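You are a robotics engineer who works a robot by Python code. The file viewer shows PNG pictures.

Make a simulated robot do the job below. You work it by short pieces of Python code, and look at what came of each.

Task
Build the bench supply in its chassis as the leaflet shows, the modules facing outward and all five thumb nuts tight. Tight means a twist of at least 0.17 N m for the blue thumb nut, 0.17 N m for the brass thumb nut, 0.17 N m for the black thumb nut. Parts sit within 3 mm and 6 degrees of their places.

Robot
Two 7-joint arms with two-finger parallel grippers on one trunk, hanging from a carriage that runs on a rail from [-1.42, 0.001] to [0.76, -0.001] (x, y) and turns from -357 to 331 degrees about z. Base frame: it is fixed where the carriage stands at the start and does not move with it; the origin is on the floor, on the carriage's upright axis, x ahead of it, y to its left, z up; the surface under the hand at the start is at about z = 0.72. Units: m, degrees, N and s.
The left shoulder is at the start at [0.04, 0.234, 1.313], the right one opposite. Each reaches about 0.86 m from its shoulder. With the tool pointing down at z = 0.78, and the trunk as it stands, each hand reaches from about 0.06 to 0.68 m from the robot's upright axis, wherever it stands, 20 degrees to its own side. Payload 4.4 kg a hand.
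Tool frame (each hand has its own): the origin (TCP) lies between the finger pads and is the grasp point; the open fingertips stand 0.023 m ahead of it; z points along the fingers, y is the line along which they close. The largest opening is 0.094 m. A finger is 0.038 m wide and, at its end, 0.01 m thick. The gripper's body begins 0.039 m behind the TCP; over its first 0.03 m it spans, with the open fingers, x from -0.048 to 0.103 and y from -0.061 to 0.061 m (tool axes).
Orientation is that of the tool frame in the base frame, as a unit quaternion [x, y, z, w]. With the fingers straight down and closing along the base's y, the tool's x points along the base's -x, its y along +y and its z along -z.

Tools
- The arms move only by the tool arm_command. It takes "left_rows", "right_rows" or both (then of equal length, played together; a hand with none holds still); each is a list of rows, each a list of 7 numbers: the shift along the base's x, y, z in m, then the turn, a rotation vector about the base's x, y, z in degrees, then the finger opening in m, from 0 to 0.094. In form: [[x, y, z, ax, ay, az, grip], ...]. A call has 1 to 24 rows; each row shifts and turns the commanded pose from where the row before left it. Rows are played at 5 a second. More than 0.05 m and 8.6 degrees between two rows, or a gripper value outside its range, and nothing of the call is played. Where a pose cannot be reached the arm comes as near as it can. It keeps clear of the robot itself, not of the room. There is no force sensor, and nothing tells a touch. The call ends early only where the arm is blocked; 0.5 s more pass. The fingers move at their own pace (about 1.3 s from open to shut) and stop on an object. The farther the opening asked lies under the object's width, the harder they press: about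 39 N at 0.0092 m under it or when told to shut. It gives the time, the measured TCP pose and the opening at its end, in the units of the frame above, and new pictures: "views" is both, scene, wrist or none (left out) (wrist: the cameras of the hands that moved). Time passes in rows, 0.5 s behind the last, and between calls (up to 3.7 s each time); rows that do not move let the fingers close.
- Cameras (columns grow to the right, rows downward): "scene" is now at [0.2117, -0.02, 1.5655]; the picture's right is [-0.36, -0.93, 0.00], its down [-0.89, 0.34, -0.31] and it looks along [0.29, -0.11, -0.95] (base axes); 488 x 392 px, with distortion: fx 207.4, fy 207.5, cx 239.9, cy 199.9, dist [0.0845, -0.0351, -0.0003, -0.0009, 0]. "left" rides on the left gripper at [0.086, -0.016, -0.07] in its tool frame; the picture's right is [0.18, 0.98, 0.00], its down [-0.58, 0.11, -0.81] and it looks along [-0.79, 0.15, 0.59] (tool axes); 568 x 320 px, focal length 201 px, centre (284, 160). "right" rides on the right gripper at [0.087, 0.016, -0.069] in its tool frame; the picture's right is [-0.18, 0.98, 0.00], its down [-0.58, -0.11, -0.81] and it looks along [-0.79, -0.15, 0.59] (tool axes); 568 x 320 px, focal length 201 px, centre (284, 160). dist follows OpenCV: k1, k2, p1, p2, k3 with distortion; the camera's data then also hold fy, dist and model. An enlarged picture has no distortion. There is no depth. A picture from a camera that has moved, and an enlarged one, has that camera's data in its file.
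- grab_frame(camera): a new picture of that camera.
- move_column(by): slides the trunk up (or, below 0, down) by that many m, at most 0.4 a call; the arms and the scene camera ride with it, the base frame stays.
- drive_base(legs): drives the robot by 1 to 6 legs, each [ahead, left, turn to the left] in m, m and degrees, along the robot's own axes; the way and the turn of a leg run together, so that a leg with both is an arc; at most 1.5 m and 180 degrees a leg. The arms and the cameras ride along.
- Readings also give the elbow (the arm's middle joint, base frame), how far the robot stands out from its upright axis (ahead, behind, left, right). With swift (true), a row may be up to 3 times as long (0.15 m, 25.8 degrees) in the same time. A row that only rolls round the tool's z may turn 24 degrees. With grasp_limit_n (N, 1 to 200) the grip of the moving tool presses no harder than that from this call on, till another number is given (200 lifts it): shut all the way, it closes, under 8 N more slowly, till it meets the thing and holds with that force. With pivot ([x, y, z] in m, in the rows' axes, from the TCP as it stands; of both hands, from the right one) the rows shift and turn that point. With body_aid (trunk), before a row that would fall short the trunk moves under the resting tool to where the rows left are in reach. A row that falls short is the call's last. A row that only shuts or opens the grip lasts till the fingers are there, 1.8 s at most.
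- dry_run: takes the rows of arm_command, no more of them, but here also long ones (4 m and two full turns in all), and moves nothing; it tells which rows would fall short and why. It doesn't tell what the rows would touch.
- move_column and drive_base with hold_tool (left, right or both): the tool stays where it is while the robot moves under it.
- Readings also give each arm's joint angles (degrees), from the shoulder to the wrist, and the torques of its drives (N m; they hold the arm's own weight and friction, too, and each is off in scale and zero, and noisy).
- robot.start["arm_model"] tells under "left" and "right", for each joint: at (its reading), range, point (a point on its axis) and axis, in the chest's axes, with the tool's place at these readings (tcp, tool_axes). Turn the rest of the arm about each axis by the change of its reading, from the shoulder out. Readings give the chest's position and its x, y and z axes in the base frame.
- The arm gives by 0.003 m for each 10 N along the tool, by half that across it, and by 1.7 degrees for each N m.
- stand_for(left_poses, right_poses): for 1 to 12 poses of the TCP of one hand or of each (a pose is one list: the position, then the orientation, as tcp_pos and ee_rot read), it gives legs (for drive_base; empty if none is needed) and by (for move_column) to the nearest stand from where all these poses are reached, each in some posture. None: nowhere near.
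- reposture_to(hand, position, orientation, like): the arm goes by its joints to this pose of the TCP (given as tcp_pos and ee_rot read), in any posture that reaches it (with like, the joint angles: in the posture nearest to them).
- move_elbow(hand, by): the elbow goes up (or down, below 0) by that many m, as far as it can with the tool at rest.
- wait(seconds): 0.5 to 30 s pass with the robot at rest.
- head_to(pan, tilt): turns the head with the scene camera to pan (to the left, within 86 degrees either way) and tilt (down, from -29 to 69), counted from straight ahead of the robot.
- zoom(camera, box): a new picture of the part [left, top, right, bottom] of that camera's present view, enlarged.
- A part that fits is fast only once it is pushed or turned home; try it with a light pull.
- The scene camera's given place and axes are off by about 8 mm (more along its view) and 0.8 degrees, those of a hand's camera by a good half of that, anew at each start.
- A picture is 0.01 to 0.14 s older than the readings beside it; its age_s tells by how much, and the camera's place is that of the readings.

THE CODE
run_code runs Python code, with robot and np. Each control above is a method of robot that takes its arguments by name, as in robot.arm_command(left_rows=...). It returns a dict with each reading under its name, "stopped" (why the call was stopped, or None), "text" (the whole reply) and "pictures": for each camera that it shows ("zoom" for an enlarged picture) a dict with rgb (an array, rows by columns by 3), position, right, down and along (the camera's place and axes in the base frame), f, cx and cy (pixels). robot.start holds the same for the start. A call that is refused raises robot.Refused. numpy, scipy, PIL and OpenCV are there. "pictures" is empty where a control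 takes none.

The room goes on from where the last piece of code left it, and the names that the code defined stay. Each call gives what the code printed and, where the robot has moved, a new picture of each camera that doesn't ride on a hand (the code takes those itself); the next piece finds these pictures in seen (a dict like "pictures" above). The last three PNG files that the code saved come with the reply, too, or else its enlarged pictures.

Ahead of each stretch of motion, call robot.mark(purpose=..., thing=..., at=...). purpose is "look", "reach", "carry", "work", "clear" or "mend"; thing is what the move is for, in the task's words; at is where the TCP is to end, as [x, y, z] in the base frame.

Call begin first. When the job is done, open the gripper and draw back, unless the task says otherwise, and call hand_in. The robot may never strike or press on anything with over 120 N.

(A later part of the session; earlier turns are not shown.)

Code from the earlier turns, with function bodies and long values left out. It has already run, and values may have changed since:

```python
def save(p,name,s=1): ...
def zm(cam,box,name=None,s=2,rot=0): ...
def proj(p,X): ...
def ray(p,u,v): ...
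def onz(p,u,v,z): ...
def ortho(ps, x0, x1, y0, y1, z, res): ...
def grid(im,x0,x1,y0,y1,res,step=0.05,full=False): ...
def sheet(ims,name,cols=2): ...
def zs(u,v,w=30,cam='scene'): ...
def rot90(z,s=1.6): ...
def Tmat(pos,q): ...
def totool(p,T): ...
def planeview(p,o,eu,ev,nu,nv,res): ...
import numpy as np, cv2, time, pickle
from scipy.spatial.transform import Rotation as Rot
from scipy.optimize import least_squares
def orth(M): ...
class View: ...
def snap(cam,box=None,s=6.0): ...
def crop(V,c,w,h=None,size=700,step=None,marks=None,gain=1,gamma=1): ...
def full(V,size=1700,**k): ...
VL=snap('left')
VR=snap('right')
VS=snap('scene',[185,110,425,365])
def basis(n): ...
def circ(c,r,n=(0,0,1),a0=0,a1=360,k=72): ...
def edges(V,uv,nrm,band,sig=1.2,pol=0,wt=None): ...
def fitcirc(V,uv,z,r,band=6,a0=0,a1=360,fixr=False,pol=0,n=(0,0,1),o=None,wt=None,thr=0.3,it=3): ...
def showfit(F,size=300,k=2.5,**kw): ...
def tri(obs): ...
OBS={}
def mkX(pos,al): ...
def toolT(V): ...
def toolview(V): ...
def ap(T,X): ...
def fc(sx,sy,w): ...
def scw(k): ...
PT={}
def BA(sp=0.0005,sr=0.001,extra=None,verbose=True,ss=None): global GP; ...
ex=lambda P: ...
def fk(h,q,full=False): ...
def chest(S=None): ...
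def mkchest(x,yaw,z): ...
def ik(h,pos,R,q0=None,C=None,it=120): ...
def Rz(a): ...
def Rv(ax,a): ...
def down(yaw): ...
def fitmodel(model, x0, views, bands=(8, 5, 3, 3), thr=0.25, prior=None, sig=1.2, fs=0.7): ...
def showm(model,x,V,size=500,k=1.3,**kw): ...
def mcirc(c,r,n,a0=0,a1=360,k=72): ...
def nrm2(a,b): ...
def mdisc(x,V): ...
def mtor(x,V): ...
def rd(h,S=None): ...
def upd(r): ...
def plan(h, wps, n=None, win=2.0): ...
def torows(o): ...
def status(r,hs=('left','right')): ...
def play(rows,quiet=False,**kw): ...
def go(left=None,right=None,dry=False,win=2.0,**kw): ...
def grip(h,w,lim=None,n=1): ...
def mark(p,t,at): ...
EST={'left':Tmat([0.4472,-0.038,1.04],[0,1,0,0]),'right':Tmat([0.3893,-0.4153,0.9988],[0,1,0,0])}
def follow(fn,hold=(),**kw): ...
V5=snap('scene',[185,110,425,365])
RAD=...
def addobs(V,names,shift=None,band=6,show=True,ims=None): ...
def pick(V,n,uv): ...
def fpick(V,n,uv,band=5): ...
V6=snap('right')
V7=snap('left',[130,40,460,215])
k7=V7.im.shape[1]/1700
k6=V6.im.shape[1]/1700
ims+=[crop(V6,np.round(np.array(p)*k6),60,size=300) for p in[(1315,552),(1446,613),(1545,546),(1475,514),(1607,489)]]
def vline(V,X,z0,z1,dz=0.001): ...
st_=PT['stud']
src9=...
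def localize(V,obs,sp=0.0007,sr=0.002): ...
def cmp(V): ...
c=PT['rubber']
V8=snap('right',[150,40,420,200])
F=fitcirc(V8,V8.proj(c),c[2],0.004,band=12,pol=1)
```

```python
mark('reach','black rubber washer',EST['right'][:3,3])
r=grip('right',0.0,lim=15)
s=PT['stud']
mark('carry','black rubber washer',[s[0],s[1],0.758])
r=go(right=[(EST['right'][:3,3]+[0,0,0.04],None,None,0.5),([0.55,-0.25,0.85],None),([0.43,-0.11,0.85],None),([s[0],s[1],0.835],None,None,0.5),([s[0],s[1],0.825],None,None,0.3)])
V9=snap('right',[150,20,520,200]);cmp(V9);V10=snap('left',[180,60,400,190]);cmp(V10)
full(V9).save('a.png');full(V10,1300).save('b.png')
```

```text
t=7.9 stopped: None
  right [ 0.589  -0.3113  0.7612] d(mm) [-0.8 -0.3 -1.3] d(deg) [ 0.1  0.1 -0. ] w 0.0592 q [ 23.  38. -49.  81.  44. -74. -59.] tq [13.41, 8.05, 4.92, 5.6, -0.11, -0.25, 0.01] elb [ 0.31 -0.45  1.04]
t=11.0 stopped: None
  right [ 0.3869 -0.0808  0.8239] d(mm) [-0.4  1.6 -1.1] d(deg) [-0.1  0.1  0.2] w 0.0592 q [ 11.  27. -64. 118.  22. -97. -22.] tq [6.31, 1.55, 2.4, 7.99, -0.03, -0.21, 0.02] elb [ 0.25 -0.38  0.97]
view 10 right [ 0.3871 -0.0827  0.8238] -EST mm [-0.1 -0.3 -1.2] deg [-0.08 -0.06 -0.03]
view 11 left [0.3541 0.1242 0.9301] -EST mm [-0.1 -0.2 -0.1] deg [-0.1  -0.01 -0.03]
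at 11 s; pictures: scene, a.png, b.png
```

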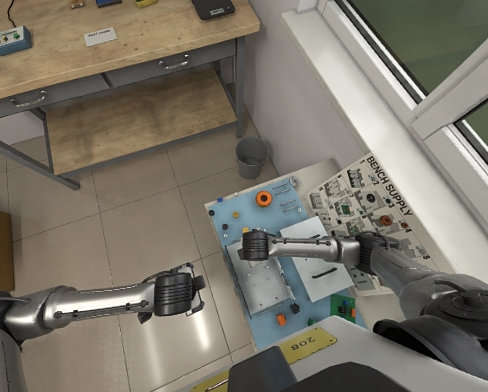

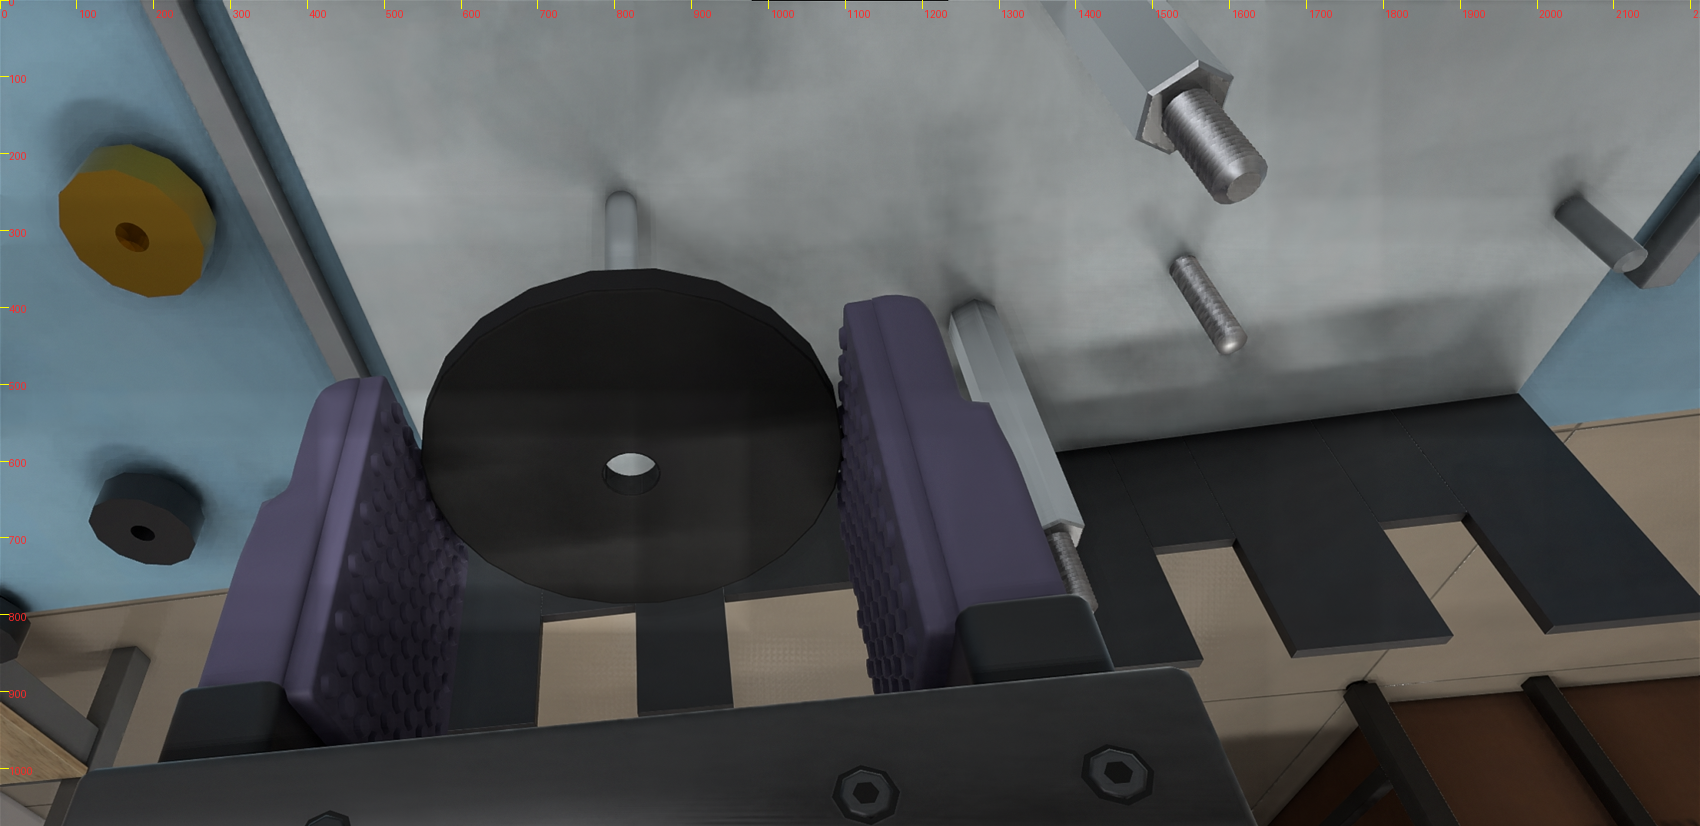

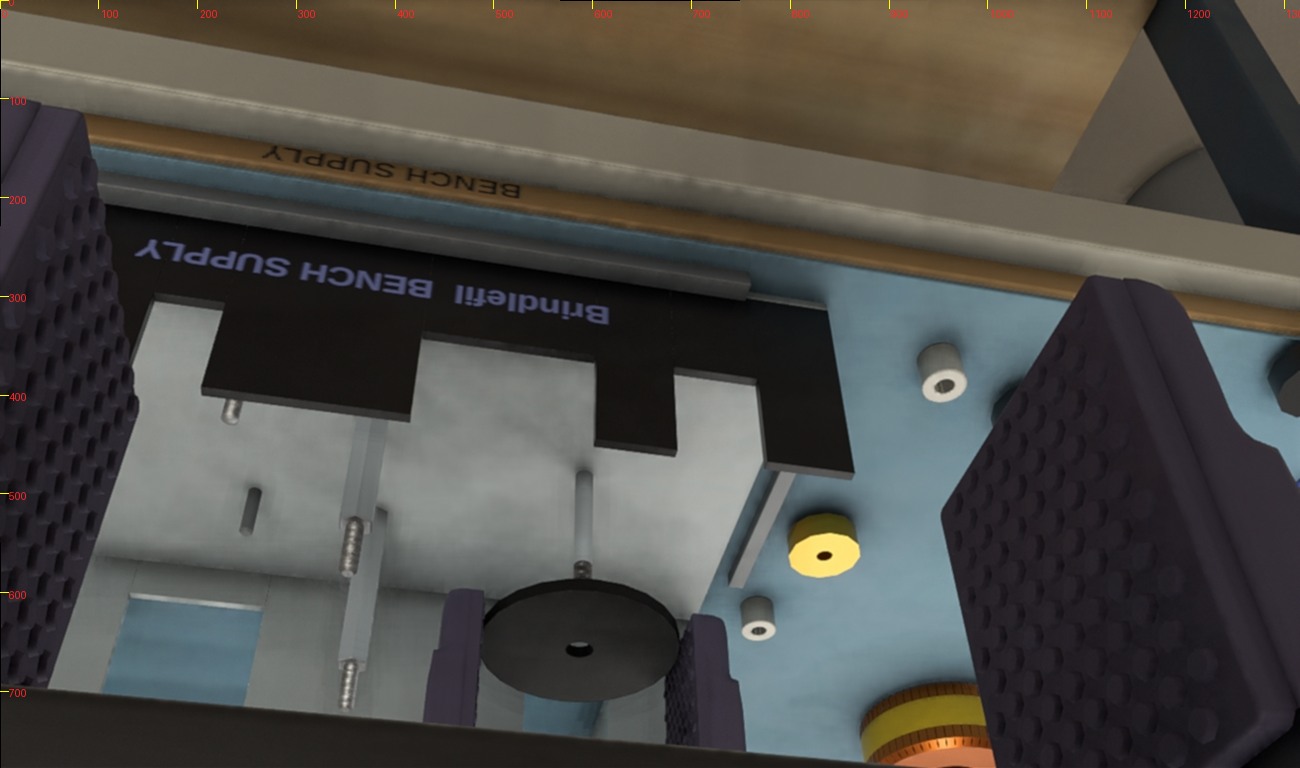

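```python
k9=V9.im.shape[1]/1700
ims=[fpick(V9,'brA',np.array((132,237))*k9,8),fpick(V9,'bkA',np.array((142.5,532.5))*k9,6)]
RAD['post2']=(0.00175,0);RAD['post1']=(0.00175,0);RAD['stud']=(0.00185,0)
ims+=[fpick(V9,'post2',np.array((1245,186))*k9,6)]
sheet([i.resize((300,300)) for i in ims]+[crop(V9,np.round(np.array(p)*k9),80,size=300) for p in[(1231,343),(1630,260)]],'a.png',5)
src10=r'''
def samepose(V,W):
    # V taken from the same resting pose as W
    V.p0=W.p0.copy();V.R0=W.R0.copy();V.dp=W.dp.copy()
def chk(V,names):
    for n in names:
        r,pol=RAD[n];uv=V.proj(PT[n]);F=fitcirc(V,uv,PT[n][2],r,band=4,pol=pol);print(' ',n,np.round(F['uv']-uv,1),round(F['res'],2),end='')
    print()
'''
exec(src10)
samepose(V10,V7);chk(V10,['brA','spB','spC','post1'])
```

```text
10 brA [172.2399 309.0548] 0.0028 0.03
10 bkA [185.8606 693.9833] 0.0028 0.04
10 post2 [1618.926   242.7452] 0.0015 0.22
  brA [0.5 0.3] 0.03  spB [0.4 0.4] 0.23  spC [0.4 0.6] 0.19  post1 [0.6 0. ] 0.25
at 11 s; pictures: a.png
```

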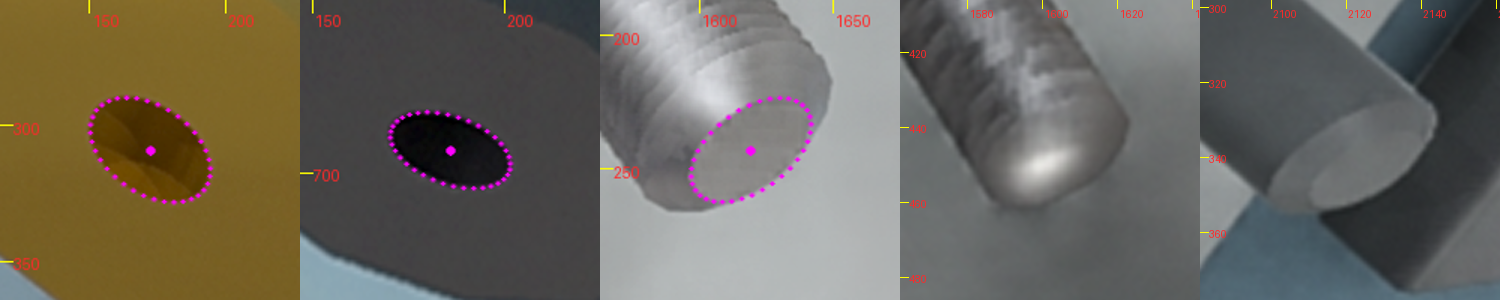

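```python
RAD['post2']=RAD['post1']=(0.0015,0);RAD['stud']=(0.0017,0)
pick(V9,'s1',(1603.5,452));pick(V9,'s3',(2125.5,341.5))
addobs(V10,['brA','spB','spC','post1'],band=4)
pick(V10,'stud',OBS['stud'][1][1]-V7.c+V10.c+[0.45,0.35]);pick(V10,'post2',[o for o in OBS['post2'] if o[0] is V7][0][1]-V7.c+V10.c+[0.45,0.35])
Fa=fitcirc(V9,np.array((631,474))*k9,0.806,0.004,band=6,a0=0,a1=360,pol=0);Fb=fitcirc(V10,np.array((580,649.5))*V10.im.shape[1]/1300,0.806,0.004,band=4,pol=1)
BA(extra=ex,verbose=2,sp=0.0007,sr=0.002)
X,e=tri([(V9,Fa['uv']),(V10,Fb['uv'])]);print(X,e)
x,res,D=fitmodel(mdisc,[*(X*1e3),30,0,0],[V9,V10],bands=(5,3,3));print(x,res)
sheet([showfit(Fa,gamma=0.6),showfit(Fb,gamma=0.6),showm(mdisc,x,V9,gamma=0.6),showm(mdisc,x,V10,gamma=0.6)],'a.png',4);cmp(V9)
```

```text
11 brA [0.5 0.3] 0.0025 0.03 
11 spB [0.4 0.4] 0.0065 0.23 
11 spC [0.4 0.6] 0.0065 0.19 
11 post1 [0.6 0.1] 0.0014 0.25 
cost 87.6 dof 153 px 0.24 tool 0.74
scene [-2.09 -1.27 -8.23  4.67  4.03 -0.22] [2.04 2.15 1.63 2.74 2.63 1.87]
left [ 2.13  4.6  -0.02 10.85  6.93  2.18] [0.16 0.51 0.71 1.33 1.1  0.59]
right [-2.79  5.71 -9.64 -3.63  6.22 -2.33] [0.16 0.51 0.74 1.29 1.12 0.63]
G [ 0.0185  0.0011  0.0235  0.0268 -0.0483  0.0216  0.0393]
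0 left [ 0.56 -0.69 -0.97  0.37  0.01  0.5 ] 0.2
1 right [-0.32  0.6   1.07  1.94 -0.34  0.65] 1.3
2 scene [ 0.05  0.    0.08 -0.03 -0.1  -0.39] 0.5
4 right [ 0.03 -1.    0.36  0.25  0.09  1.12] 0.4
5 left [ 0.13  0.14 -0.87  0.84  0.07 -1.01] 1.2
6 scene [-0.03  0.03 -0.02 -0.23 -0.04  0.34] 0.4
7 right [-0.37 -0.1  -0.17 -0.13 -0.65  0.94] 1.0
8 left [0.2  0.06 0.04 1.12 0.32 0.39] 0.6
10 right [-0.3   0.83  0.57  0.07  0.28  1.15] 0.2
11 left [ 0.04  0.12 -0.09  0.88  0.54  0.62] 0.2
steel [ 0.6019 -0.3824  0.7306] [0.6 0.6 0.9] 3
rubber [ 0.5899 -0.3111  0.7434] [0.5 0.5 0.8] 6
spD [ 0.6398 -0.1186  0.7316] [0.5 0.4 0.8] 5
brB [ 0.5518 -0.0836  0.7447] [0.4 0.4 0.8] 6
brA [ 0.4757 -0.0977  0.7447] [0.4 0.3 0.8] 7
bkA [ 0.5199 -0.0255  0.7447] [0.4 0.4 0.8] 6
bkB [0.595  0.0066 0.7448] [0.5 0.4 0.8] 5
spC [ 0.4847 -0.0144  0.7437] [0.4 0.4 0.8] 6
spB [ 0.4667 -0.1478  0.7437] [0.4 0.4 0.8] 6
spA [ 0.4747 -0.3383  0.7437] [0.4 0.5 0.8] 3
stud [ 0.3874 -0.0826  0.7918] [0.3 0.4 0.8] 4
post2 [ 0.3194 -0.1157  0.8138] [0.4 0.4 0.8] 6
post1 [ 0.3193 -0.0455  0.814 ] [0.4 0.4 0.8] 5
s2 [ 0.2792 -0.1104  0.7534] [0.4 0.5 0.9] 3
s1 [ 0.2796 -0.0503  0.7609] [0.4 0.4 0.8] 5
s4 [ 0.2113 -0.1104  0.7603] [0.5 0.4 0.8] 3
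s3 [ 0.2111 -0.0505  0.7536] [0.5 0.4 0.8] 5
[ 0.3866 -0.0812  0.8061] [array([ 0.4, -0.1]), array([0.1, 0. ])]
[386.594  -81.162  806.2336  29.832    6.0699  -1.3819] 0.3199332512544812
view 10 right [ 0.3867 -0.0819  0.8244] -EST mm [-0.6  0.5 -0.6] deg [-0.08 -0.04  0.04]
at 11 s; pictures: a.png
```

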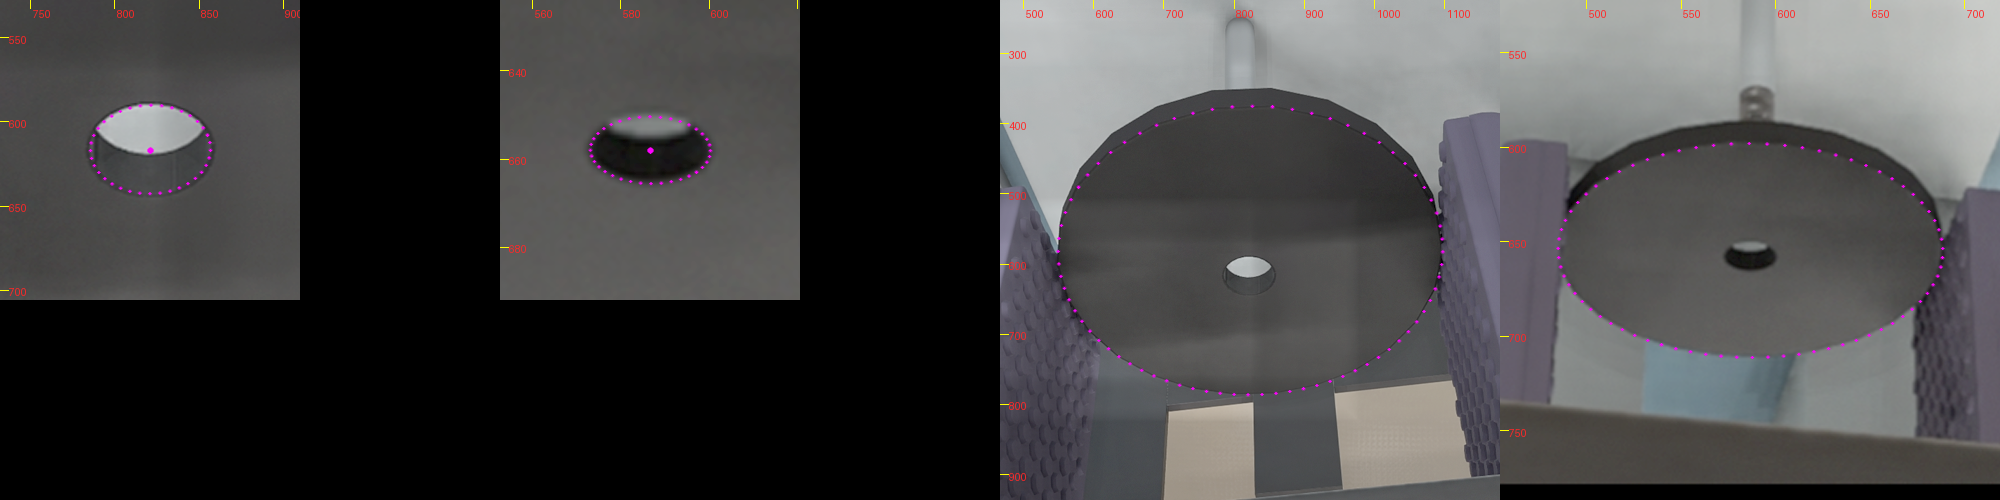

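```python
EST['right']=toolT(V9);p=EST['right'][:3,3].copy();s=PT['stud'];p[:2]+=s[:2]-X[:2]
mark('carry','black rubber washer',[p[0],p[1],0.7587])
r=go(right=[([p[0],p[1],0.820],None,None,0.15),([p[0],p[1],0.806],None,None,0.15),([p[0],p[1],0.765],None,None,0.35),([p[0],p[1],0.7587],None,None,0.15)])
V11=snap('right',[190,40,400,200]);cmp(V11);V12=snap('left',[230,80,370,190])
sheet([full(V11,900),full(V12,900)],'a.png')
```

```text
t=12.9 stopped: None
  right [ 0.388  -0.0831  0.7595] d(mm) [0.5 0.2 0.8] d(deg) [-0.   0.1  0.1] w 0.0592 q [ 10.  26. -66. 107.  19. -87. -24.] tq [6.15, 1.03, 2.0, 7.98, -0.1, -0.26, 0.07] elb [ 0.24 -0.37  0.97]
view 12 right [ 0.3873 -0.0841  0.7586] -EST mm [-0.1 -0.8 -0.1] deg [0.06 0.09 0.03]
at 13 s; pictures: scene, a.png
```

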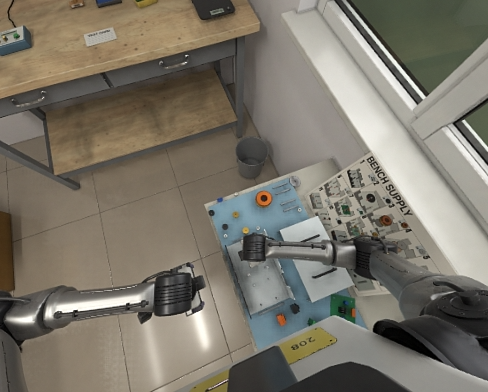

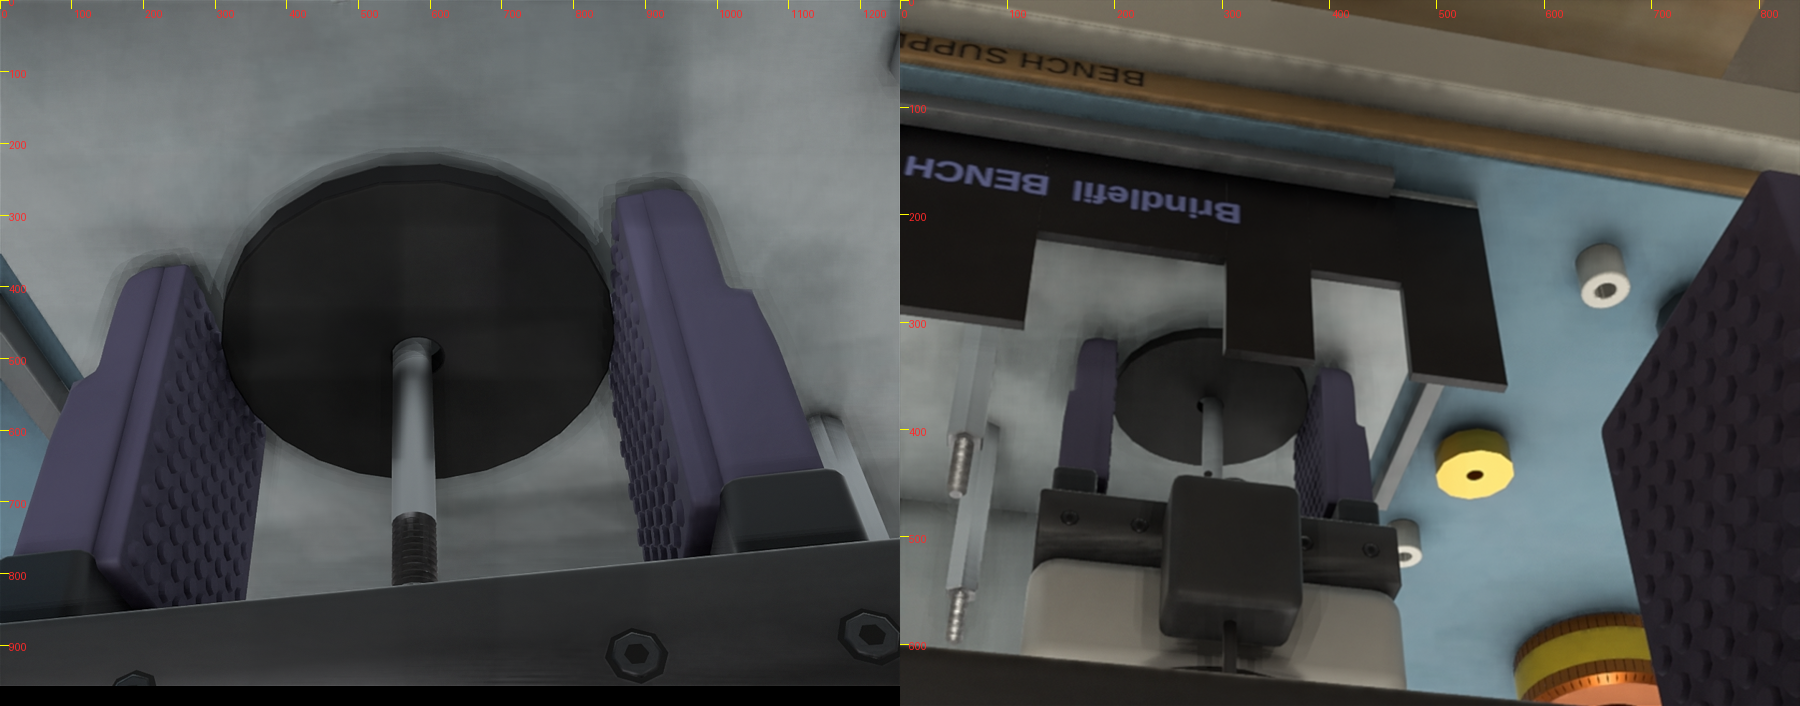

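```python
x,res,D=fitmodel(mtor,[570,-215.8,763.8,31,15],[VL,V5,V6],bands=(8,5,3));print(x,res);torx=x;c=x[:3]*1e-3
p=EST['right'][:3,3].copy()
mark('clear','black rubber washer',p+[0,0,0.09])
r=grip('right',0.068)
mark('reach','toroid',[c[0],c[1],0.765])
r=go(right=[(p+[0,0,0.07],None,0.07,0.6),([0.42,-0.10,0.86],None,0.075),([0.55,-0.20,0.85],None,0.086),([c[0],c[1],0.815],None,0.086,0.5)])
V13=snap('right',[170,0,420,190]);cmp(V13);V14=snap('left',[230,80,370,190])
x,res,D=fitmodel(mtor,torx,[V13],bands=(14,8,5,3),prior=lambda x:[(x[2]-torx[2])*100]);print(x,res)
sheet([full(V13,1000,marks=[V13.proj(mtor(x,V13)[0])]),full(V14,800)],'a.png')
```

```text
[ 569.9175 -215.8972  763.615    31.0654   14.901 ] 0.1491271768582981
t=13.7 stopped: None
  right [ 0.388  -0.083   0.7595] d(mm) [0.5 0.3 0.8] d(deg) [-0.   0.1  0.1] w 0.0683 q [ 10.  26. -66. 107.  19. -87. -24.] tq [6.52, 0.91, 2.2, 8.17, -0.12, -0.26, 0.11] elb [ 0.24 -0.37  0.97]
t=16.6 stopped: None
  right [ 0.5695 -0.2157  0.8161] d(mm) [-0.4  0.2  1.1] d(deg) [0.3 0.1 0.1] w 0.086 q [ 24.  34. -51.  95.  40. -86. -46.] tq [12.65, 5.61, 4.85, 6.07, -0.18, -0.2, 0.09] elb [ 0.33 -0.43  1.03]
view 14 right [ 0.5715 -0.2173  0.8147] -EST mm [ 1.6 -1.4 -0.3] deg [ 0.33 -0.03 -0.  ]
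[ 570.1509 -217.1999  763.615    30.8819   14.8879] 0.1255979637509311
at 17 s; pictures: scene, a.png
```

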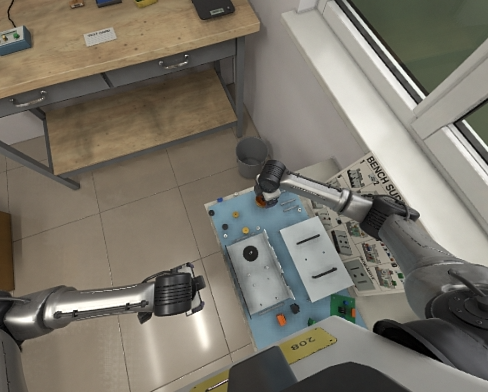

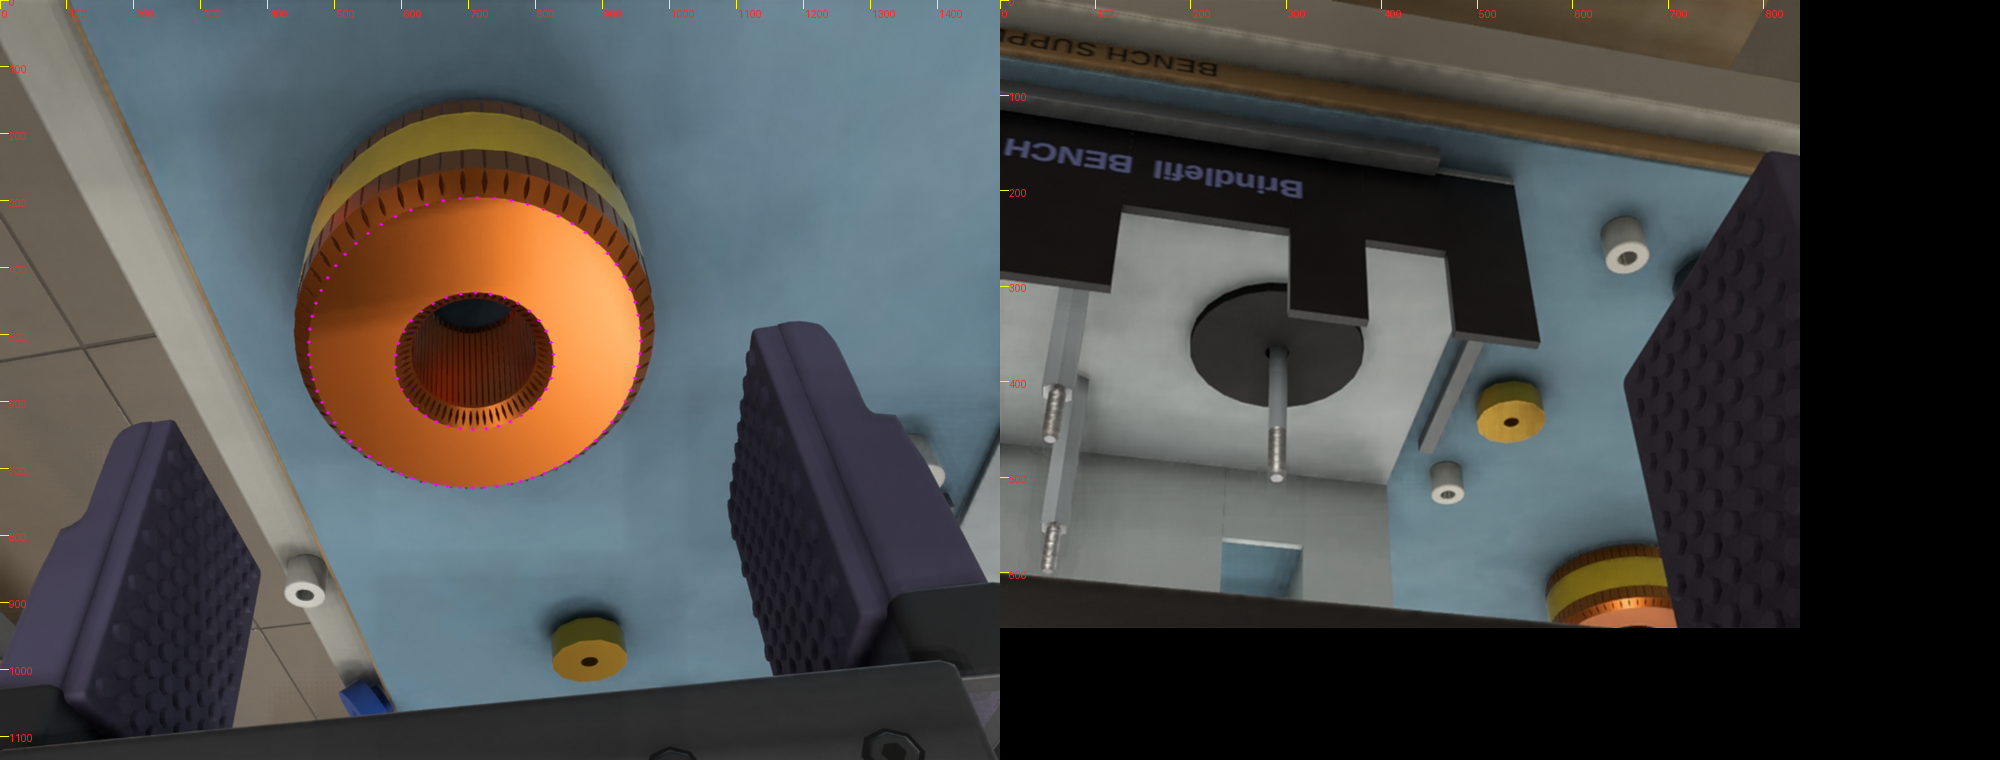

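```python
rel=x[:3]*1e-3-toolT(V13)[:3,3];p=EST['right'][:3,3]+[rel[0],rel[1],0];print(rel)
mark('reach','toroid',[p[0],p[1],0.764])
r=go(right=[([p[0],p[1],0.764],down(90),0.082,0.4)])
r=grip('right',0.0,lim=35)
s=PT['stud']
mark('carry','toroid',[s[0],s[1],0.771])
r=go(right=[([p[0],p[1],0.81],None,None,0.5),([0.53,-0.18,0.862],None),([0.42,-0.10,0.862],None),([s[0],s[1],0.845],None,None,0.5),([s[0],s[1],0.803],None,None,0.35)])
V15=snap('right',[190,40,420,200]);cmp(V15);V16=snap('left',[230,80,370,190]);samepose(V16,V10);chk(V16,['brA','spC','post1'])
sheet([full(V15,1000),full(V16,900)],'a.png')
```

```text
[-0.0014  0.0001 -0.0511]
t=18.2 stopped: None
  right [ 0.5686 -0.2157  0.7645] d(mm) [0.1 0.1 0.5] d(deg) [-0.   0.2  0.2] w 0.0823 q [ 23.  32. -53.  87.  38. -79. -49.] tq [13.44, 4.75, 4.58, 6.73, -0.09, -0.31, 0.11] elb [ 0.32 -0.41  1.01]
t=19.2 stopped: None
  right [ 0.5686 -0.2158  0.7646] d(mm) [0.1 0.  0.6] d(deg) [0.1 0.1 0.2] w 0.0678 q [ 23.  32. -53.  87.  38. -79. -49.] tq [12.73, 4.82, 4.11, 6.47, -0.31, -0.19, 0.19] elb [ 0.32 -0.41  1.01]
t=22.4 stopped: None
  right [ 0.3869 -0.0847  0.8023] d(mm) [-0.5 -2.1 -0.7] d(deg) [0.1 0.1 0.2] w 0.0678 q [ 11.  27. -65. 114.  21. -93. -23.] tq [7.07, -0.18, 2.53, 9.75, -0.21, -0.27, 0.14] elb [ 0.25 -0.38  0.98]
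view 16 right [ 0.3882 -0.0856  0.8019] -EST mm [ 0.7 -3.  -1.1] deg [ 0.2  -0.03  0.13]
  brA [0.2 0. ] 0.05  spC [0.1 0.3] 0.15  post1 [ 0.1 -0.1] 0.24
at 22 s; pictures: scene, a.png
```

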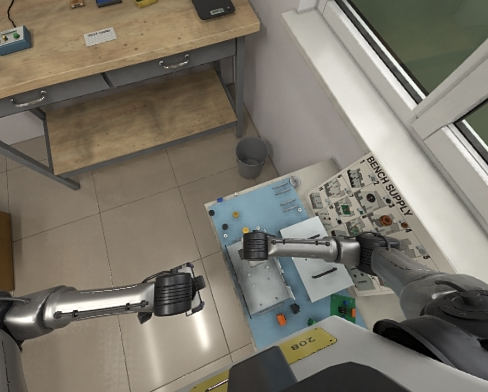

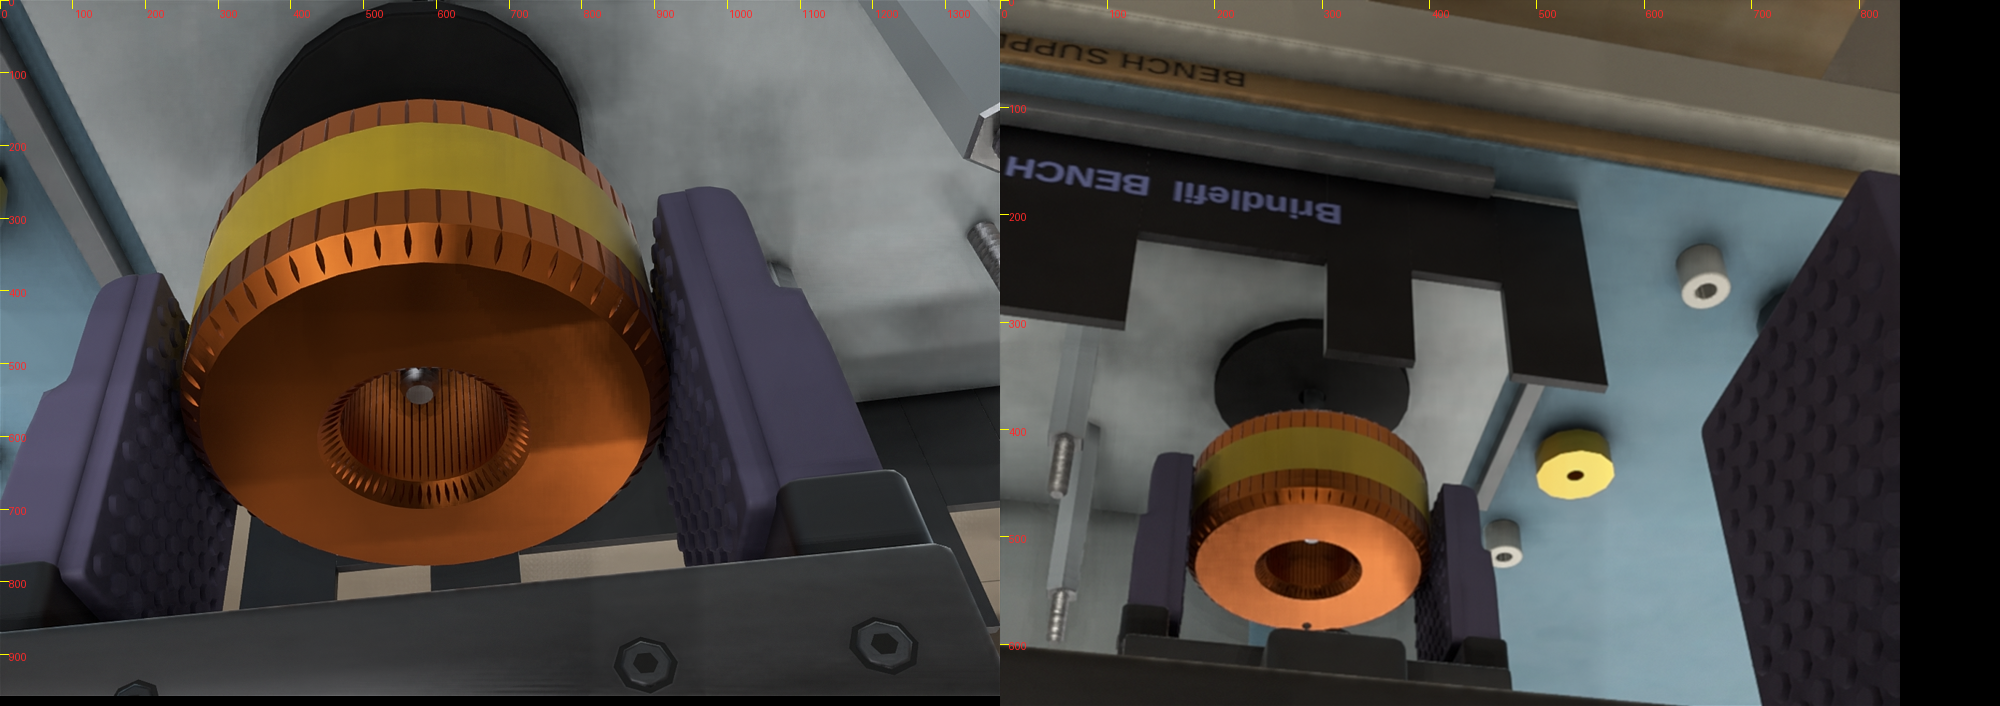

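```python
k=V15.im.shape[1]/1000
F=fitcirc(V15,np.array((419.5,394))*k,PT['stud'][2],0.0017,band=6);print(F['r'],F['res'])
localize(V15,[('stud',F['uv'])]);cmp(V15)
x,res,D=fitmodel(mtor,[387,-84.5,801,31,15],[V15,V16],bands=(14,8,5,3));print(x,res)
sheet([showm(mtor,x,V15),showm(mtor,x,V16),showfit(F)],'a.png',3)
```

```text
0.0019709063412709526 0.07664784671513539
loc 16 [-1.21  1.56  1.4   2.22  0.74  1.11] res [0.2 0.2]
view 16 right [ 0.3868 -0.0839  0.8035] -EST mm [-0.6 -1.3  0.5] deg [0.32 0.01 0.19]
[386.7622 -83.4214 802.4614  31.0914  14.8826] 0.24709893070180056
at 22 s; pictures: a.png
```

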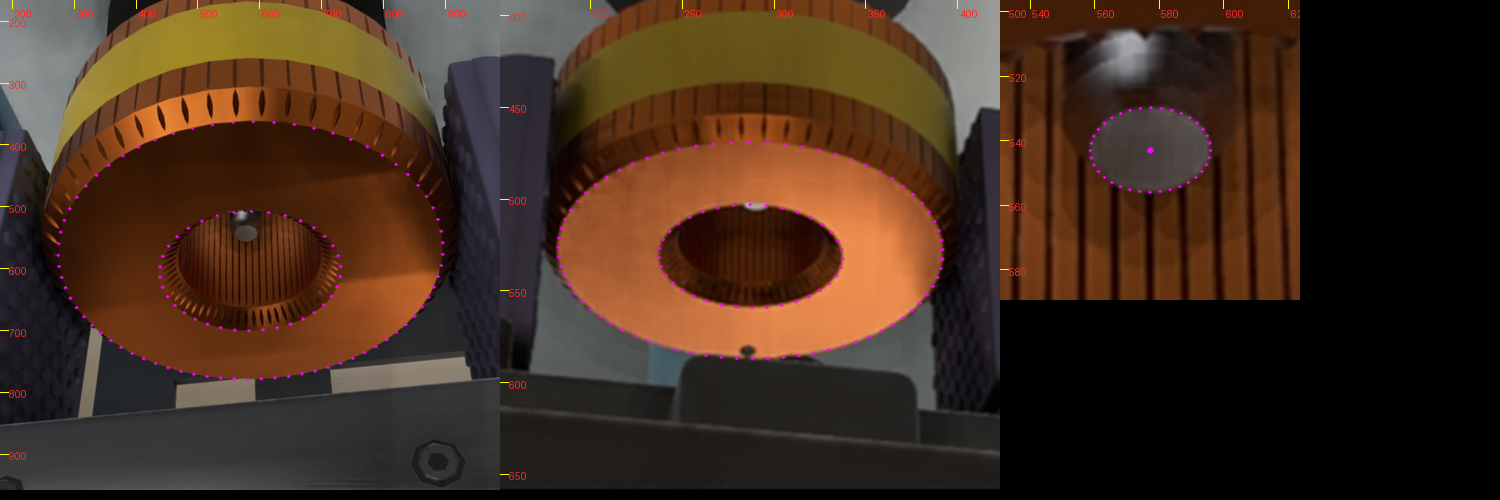

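```python
EST['right']=toolT(V15);p=EST['right'][:3,3]+[s[0]-x[0]*1e-3,s[1]-x[1]*1e-3,0.7705-x[2]*1e-3]
mark('carry','toroid',p)
r=go(right=[(p+[0,0,0.006],down(90),None,0.3),(p,None,None,0.1)])
mark('clear','toroid',p+[0,0,0.08])
r=grip('right',0.075)
x,res,D=fitmodel(mdisc,[*(PT['steel']*1e3),27,-10,-273],[VL,VR,VS],bands=(6,4,3));print(x,res);steelx=x
c=x[:3]*1e-3;n=nrm2(x[4],x[5]);ax=np.cross([0,0,1],n);Rs=Rv(ax,np.degrees(np.arcsin(np.linalg.norm(ax))))@down(90)
hov=c+n*(0.0198+0.035)
mark('reach','steel washer',c+n*0.0198)
r=go(right=[(p+[0,0,0.06],None,None,0.6),([0.42,-0.10,0.865],None),([0.57,-0.32,0.86],None,0.068),(c+n*0.085,Rs,0.066),(hov,None,None,0.5)])
V17=snap('right',[170,0,420,190]);cmp(V17);V18=snap('left',[230,80,370,190]);samepose(V18,V10)
sheet([full(V17,1000,marks=[V17.proj(mdisc(x,V17)[0])]),full(V18,800)],'a.png')
```

```text
t=24.1 stopped: None
  right [ 0.3879 -0.0826  0.772 ] d(mm) [0.5 0.5 0.5] d(deg) [-0.2  0.2 -0.5] w 0.0678 q [ 10.  26. -66. 109.  20. -89. -23.] tq [7.61, 0.0, 2.47, 8.67, -0.05, -0.16, 0.09] elb [ 0.25 -0.38  0.97]
t=24.8 stopped: None
  right [ 0.387  -0.0832  0.7707] d(mm) [-0.4 -0.1 -0.8] d(deg) [-0.2  0.3 -0.5] w 0.0745 q [ 10.  26. -66. 108.  20. -89. -23.] tq [7.04, 0.52, 2.04, 7.49, -0.15, -0.33, 0.06] elb [ 0.25 -0.38  0.97]
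[ 601.8305 -382.1969  730.79     26.8773   -5.1763 -272.3836] 0.33637693814109404
t=28.5 stopped: None
  right [ 0.6013 -0.3958  0.7829] d(mm) [-0.3  0.8 -0.8] d(deg) [-0.3  0.1 -0.1] w 0.067 q [ 22.  45. -40.  72.  68. -68. -82.] tq [12.61, 11.97, 5.3, 5.08, 0.04, -0.1, 0.15] elb [ 0.3  -0.48  1.06]
view 18 right [ 0.6025 -0.3969  0.783 ] -EST mm [ 0.9 -0.3 -0.6] deg [-0.18  0.08 -0.13]
at 29 s; pictures: scene, a.png
```

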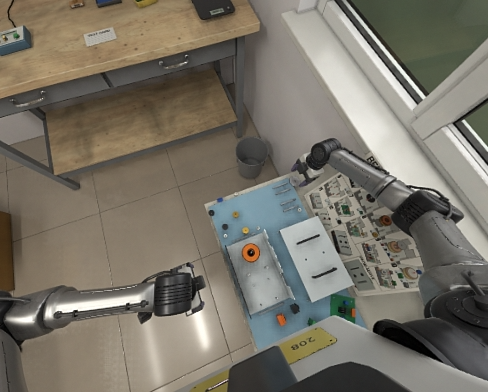

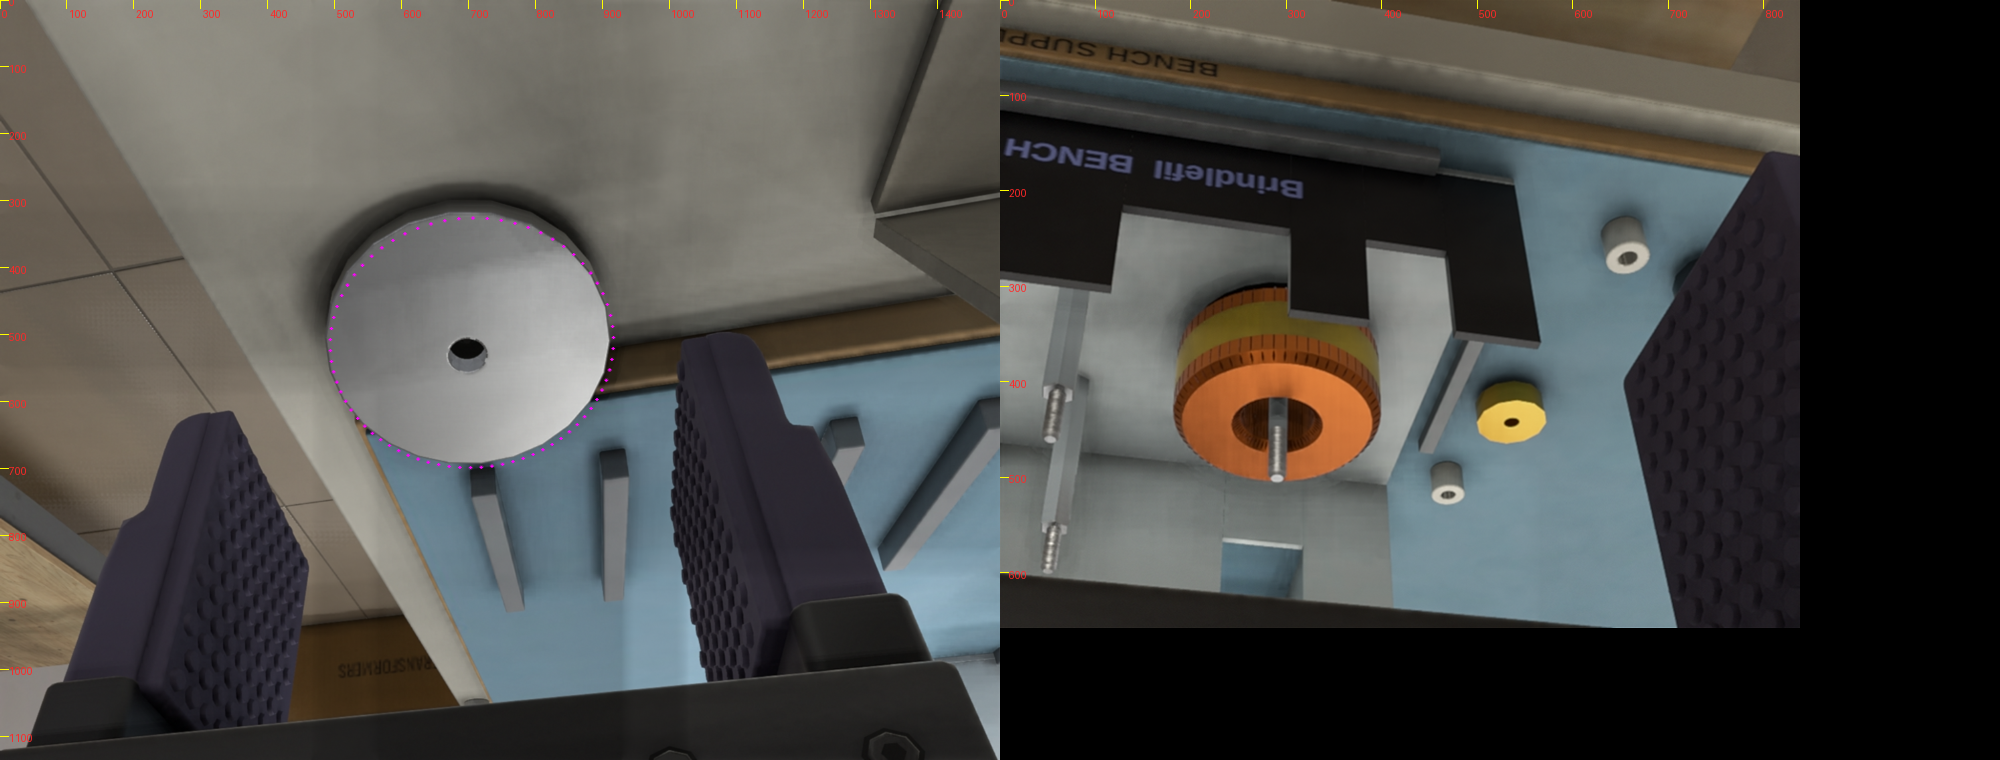

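```python
x,res,D=fitmodel(mdisc,steelx,[V17],bands=(10,6,3),prior=lambda x:[(x[3]-26.9)*100]);print(x,res)
c2=x[:3]*1e-3;n2=nrm2(x[4],x[5])
F=fitcirc(V17,V17.proj(c2),0,0.0032,band=6,n=n2,o=c2);print(F['c'],F['r'],F['res'],ap(np.linalg.inv(toolT(V17)),c2))
sheet([crop(V17,V17.proj(c2),90,size=600,marks=[V17.proj(circ(F['c'],F['r'],n2)),V17.proj(circ(F['c']-0.004*n2,F['r'],n2,k=30))]),showm(mdisc,x,V17,size=600)],'a.png')
```

```text
[ 602.6227 -381.9568  729.2159   26.9      12.1887 -279.3576] 0.44767931004041206
[ 0.6025 -0.3817  0.7293] 0.003800903994102153 0.3545679887509599 [-0.0004  0.0001  0.0558]
at 29 s; pictures: a.png
```

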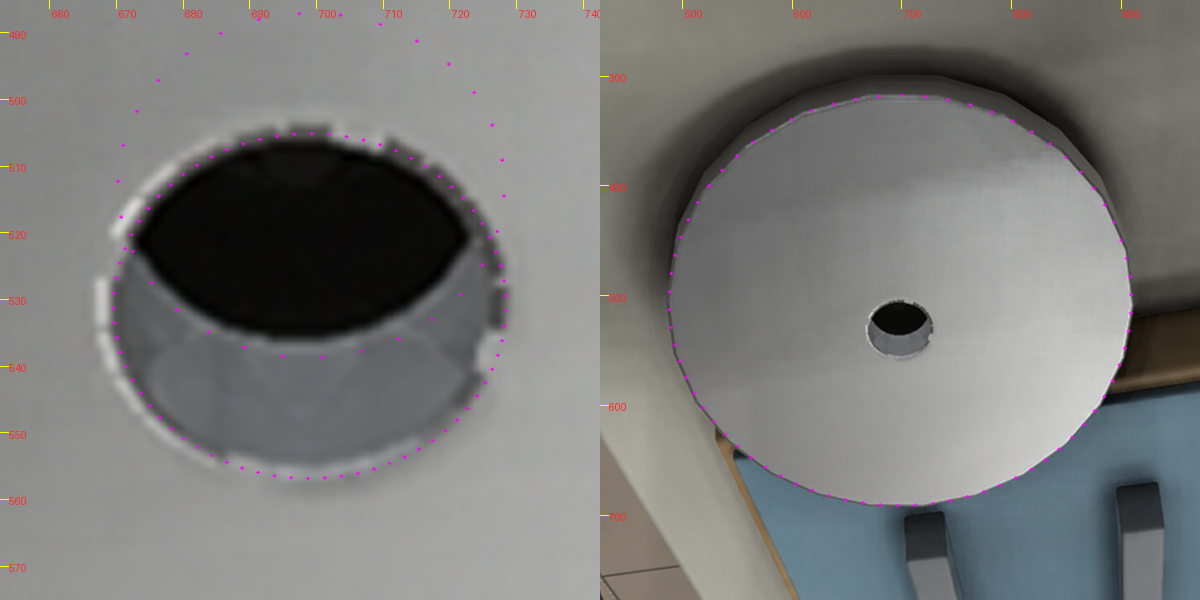

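```python
T=EST['right'];p=ap(T,[0.0026,0.0001,0.0358])
mark('reach','steel washer',p)
r=go(right=[(ap(T,[0.0026,0.0001,0.028]),None,0.062,0.3),(p,None,None,0.12)])
r=grip('right',0.0,lim=20)
V19=snap('right',[220,50,380,170]);cmp(V19)
U=toolview(V19);x,res,D=fitmodel(mdisc,[-3,0,19.3,26.9,0,0],[U],bands=(14,8,5,3),prior=lambda x:[(x[3]-26.9)*100]);print(x,res)
full(U,1000,marks=[U.proj(mdisc(x,U)[0])]).save('a.png')
```

```text
t=30.0 stopped: None
  right [ 0.6016 -0.389   0.7488] d(mm) [-0.   0.7  0.4] d(deg) [-0.2  0.2  0. ] w 0.062 q [ 23.  41. -41.  66.  67. -65. -85.] tq [13.43, 11.11, 5.16, 5.32, 0.03, -0.17, 0.14] elb [ 0.31 -0.47  1.05]
t=31.1 stopped: None
  right [ 0.602  -0.3895  0.7488] d(mm) [0.4 0.2 0.4] d(deg) [-0.2  0.2  0. ] w 0.0529 q [ 23.  41. -41.  66.  67. -65. -85.] tq [12.92, 11.56, 5.05, 5.17, 0.08, -0.21, 0.12] elb [ 0.31 -0.46  1.05]
view 20 right [ 0.6024 -0.3903  0.7475] -EST mm [ 0.8 -0.6 -1. ] deg [-0.08  0.17 -0.21]
[-3.0488 -0.1171 19.8896 26.9    -4.3221 13.9164] 0.3187650332914448
at 31 s; pictures: scene, a.png
```

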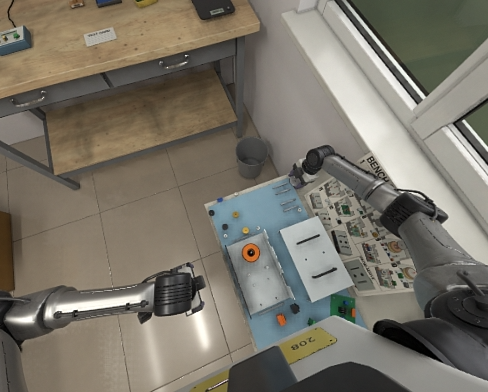

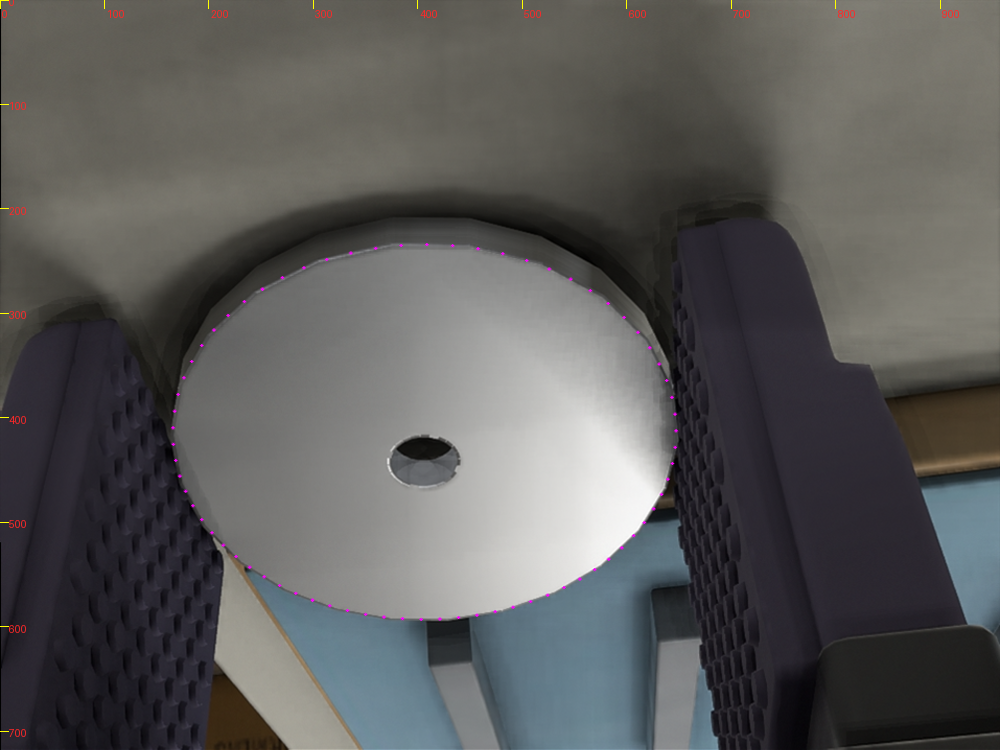

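```python
inh=x[:3]*1e-3;s=PT['stud'];R=down(90);t=s-R@inh;p=EST['right'][:3,3].copy()
mark('carry','steel washer',[t[0],t[1],0.7945])
r=go(right=[(p+[0,-0.003,0.03],None,None,0.4),([0.58,-0.33,0.84],None),([0.43,-0.115,0.858],R),([t[0],t[1],0.84],None,None,0.5),([t[0],t[1],0.822],None,None,0.25)])
V20=snap('right',[150,20,460,170]);cmp(V20);V21=snap('left',[230,80,370,190]);samepose(V21,V10);chk(V21,['brA','spC','post1'])
ims=addobs(V20,['brA','bkA','post2'],band=18)
sheet([full(V20,1200),full(V21,700)],'a.png');sheet(ims,'b.png',3)
```

```text
t=35.0 stopped: None
  right [ 0.388  -0.0857  0.8218] d(mm) [ 0.7 -0.  -0.2] d(deg) [-0.1  0.1 -0.3] w 0.0529 q [ 11.  27. -64. 117.  22. -97. -22.] tq [6.25, 1.69, 2.39, 8.61, -0.14, -0.33, 0.14] elb [ 0.25 -0.38  0.98]
view 21 right [ 0.3868 -0.0848  0.8214] -EST mm [-0.5  0.9 -0.6] deg [-0.09  0.11 -0.26]
  brA [-0.3 -0.1] 0.06  spC [-0.5  0. ] 0.13  post1 [-0.8 -0.3] 0.14
21 brA [ 7.2 -2.7] 0.0028 0.04 
21 bkA [ 5.4 -3.2] 0.0028 0.05 
21 post2 [ 4.1 -3.3] 0.0015 0.21
at 35 s; pictures: scene, b.png
```

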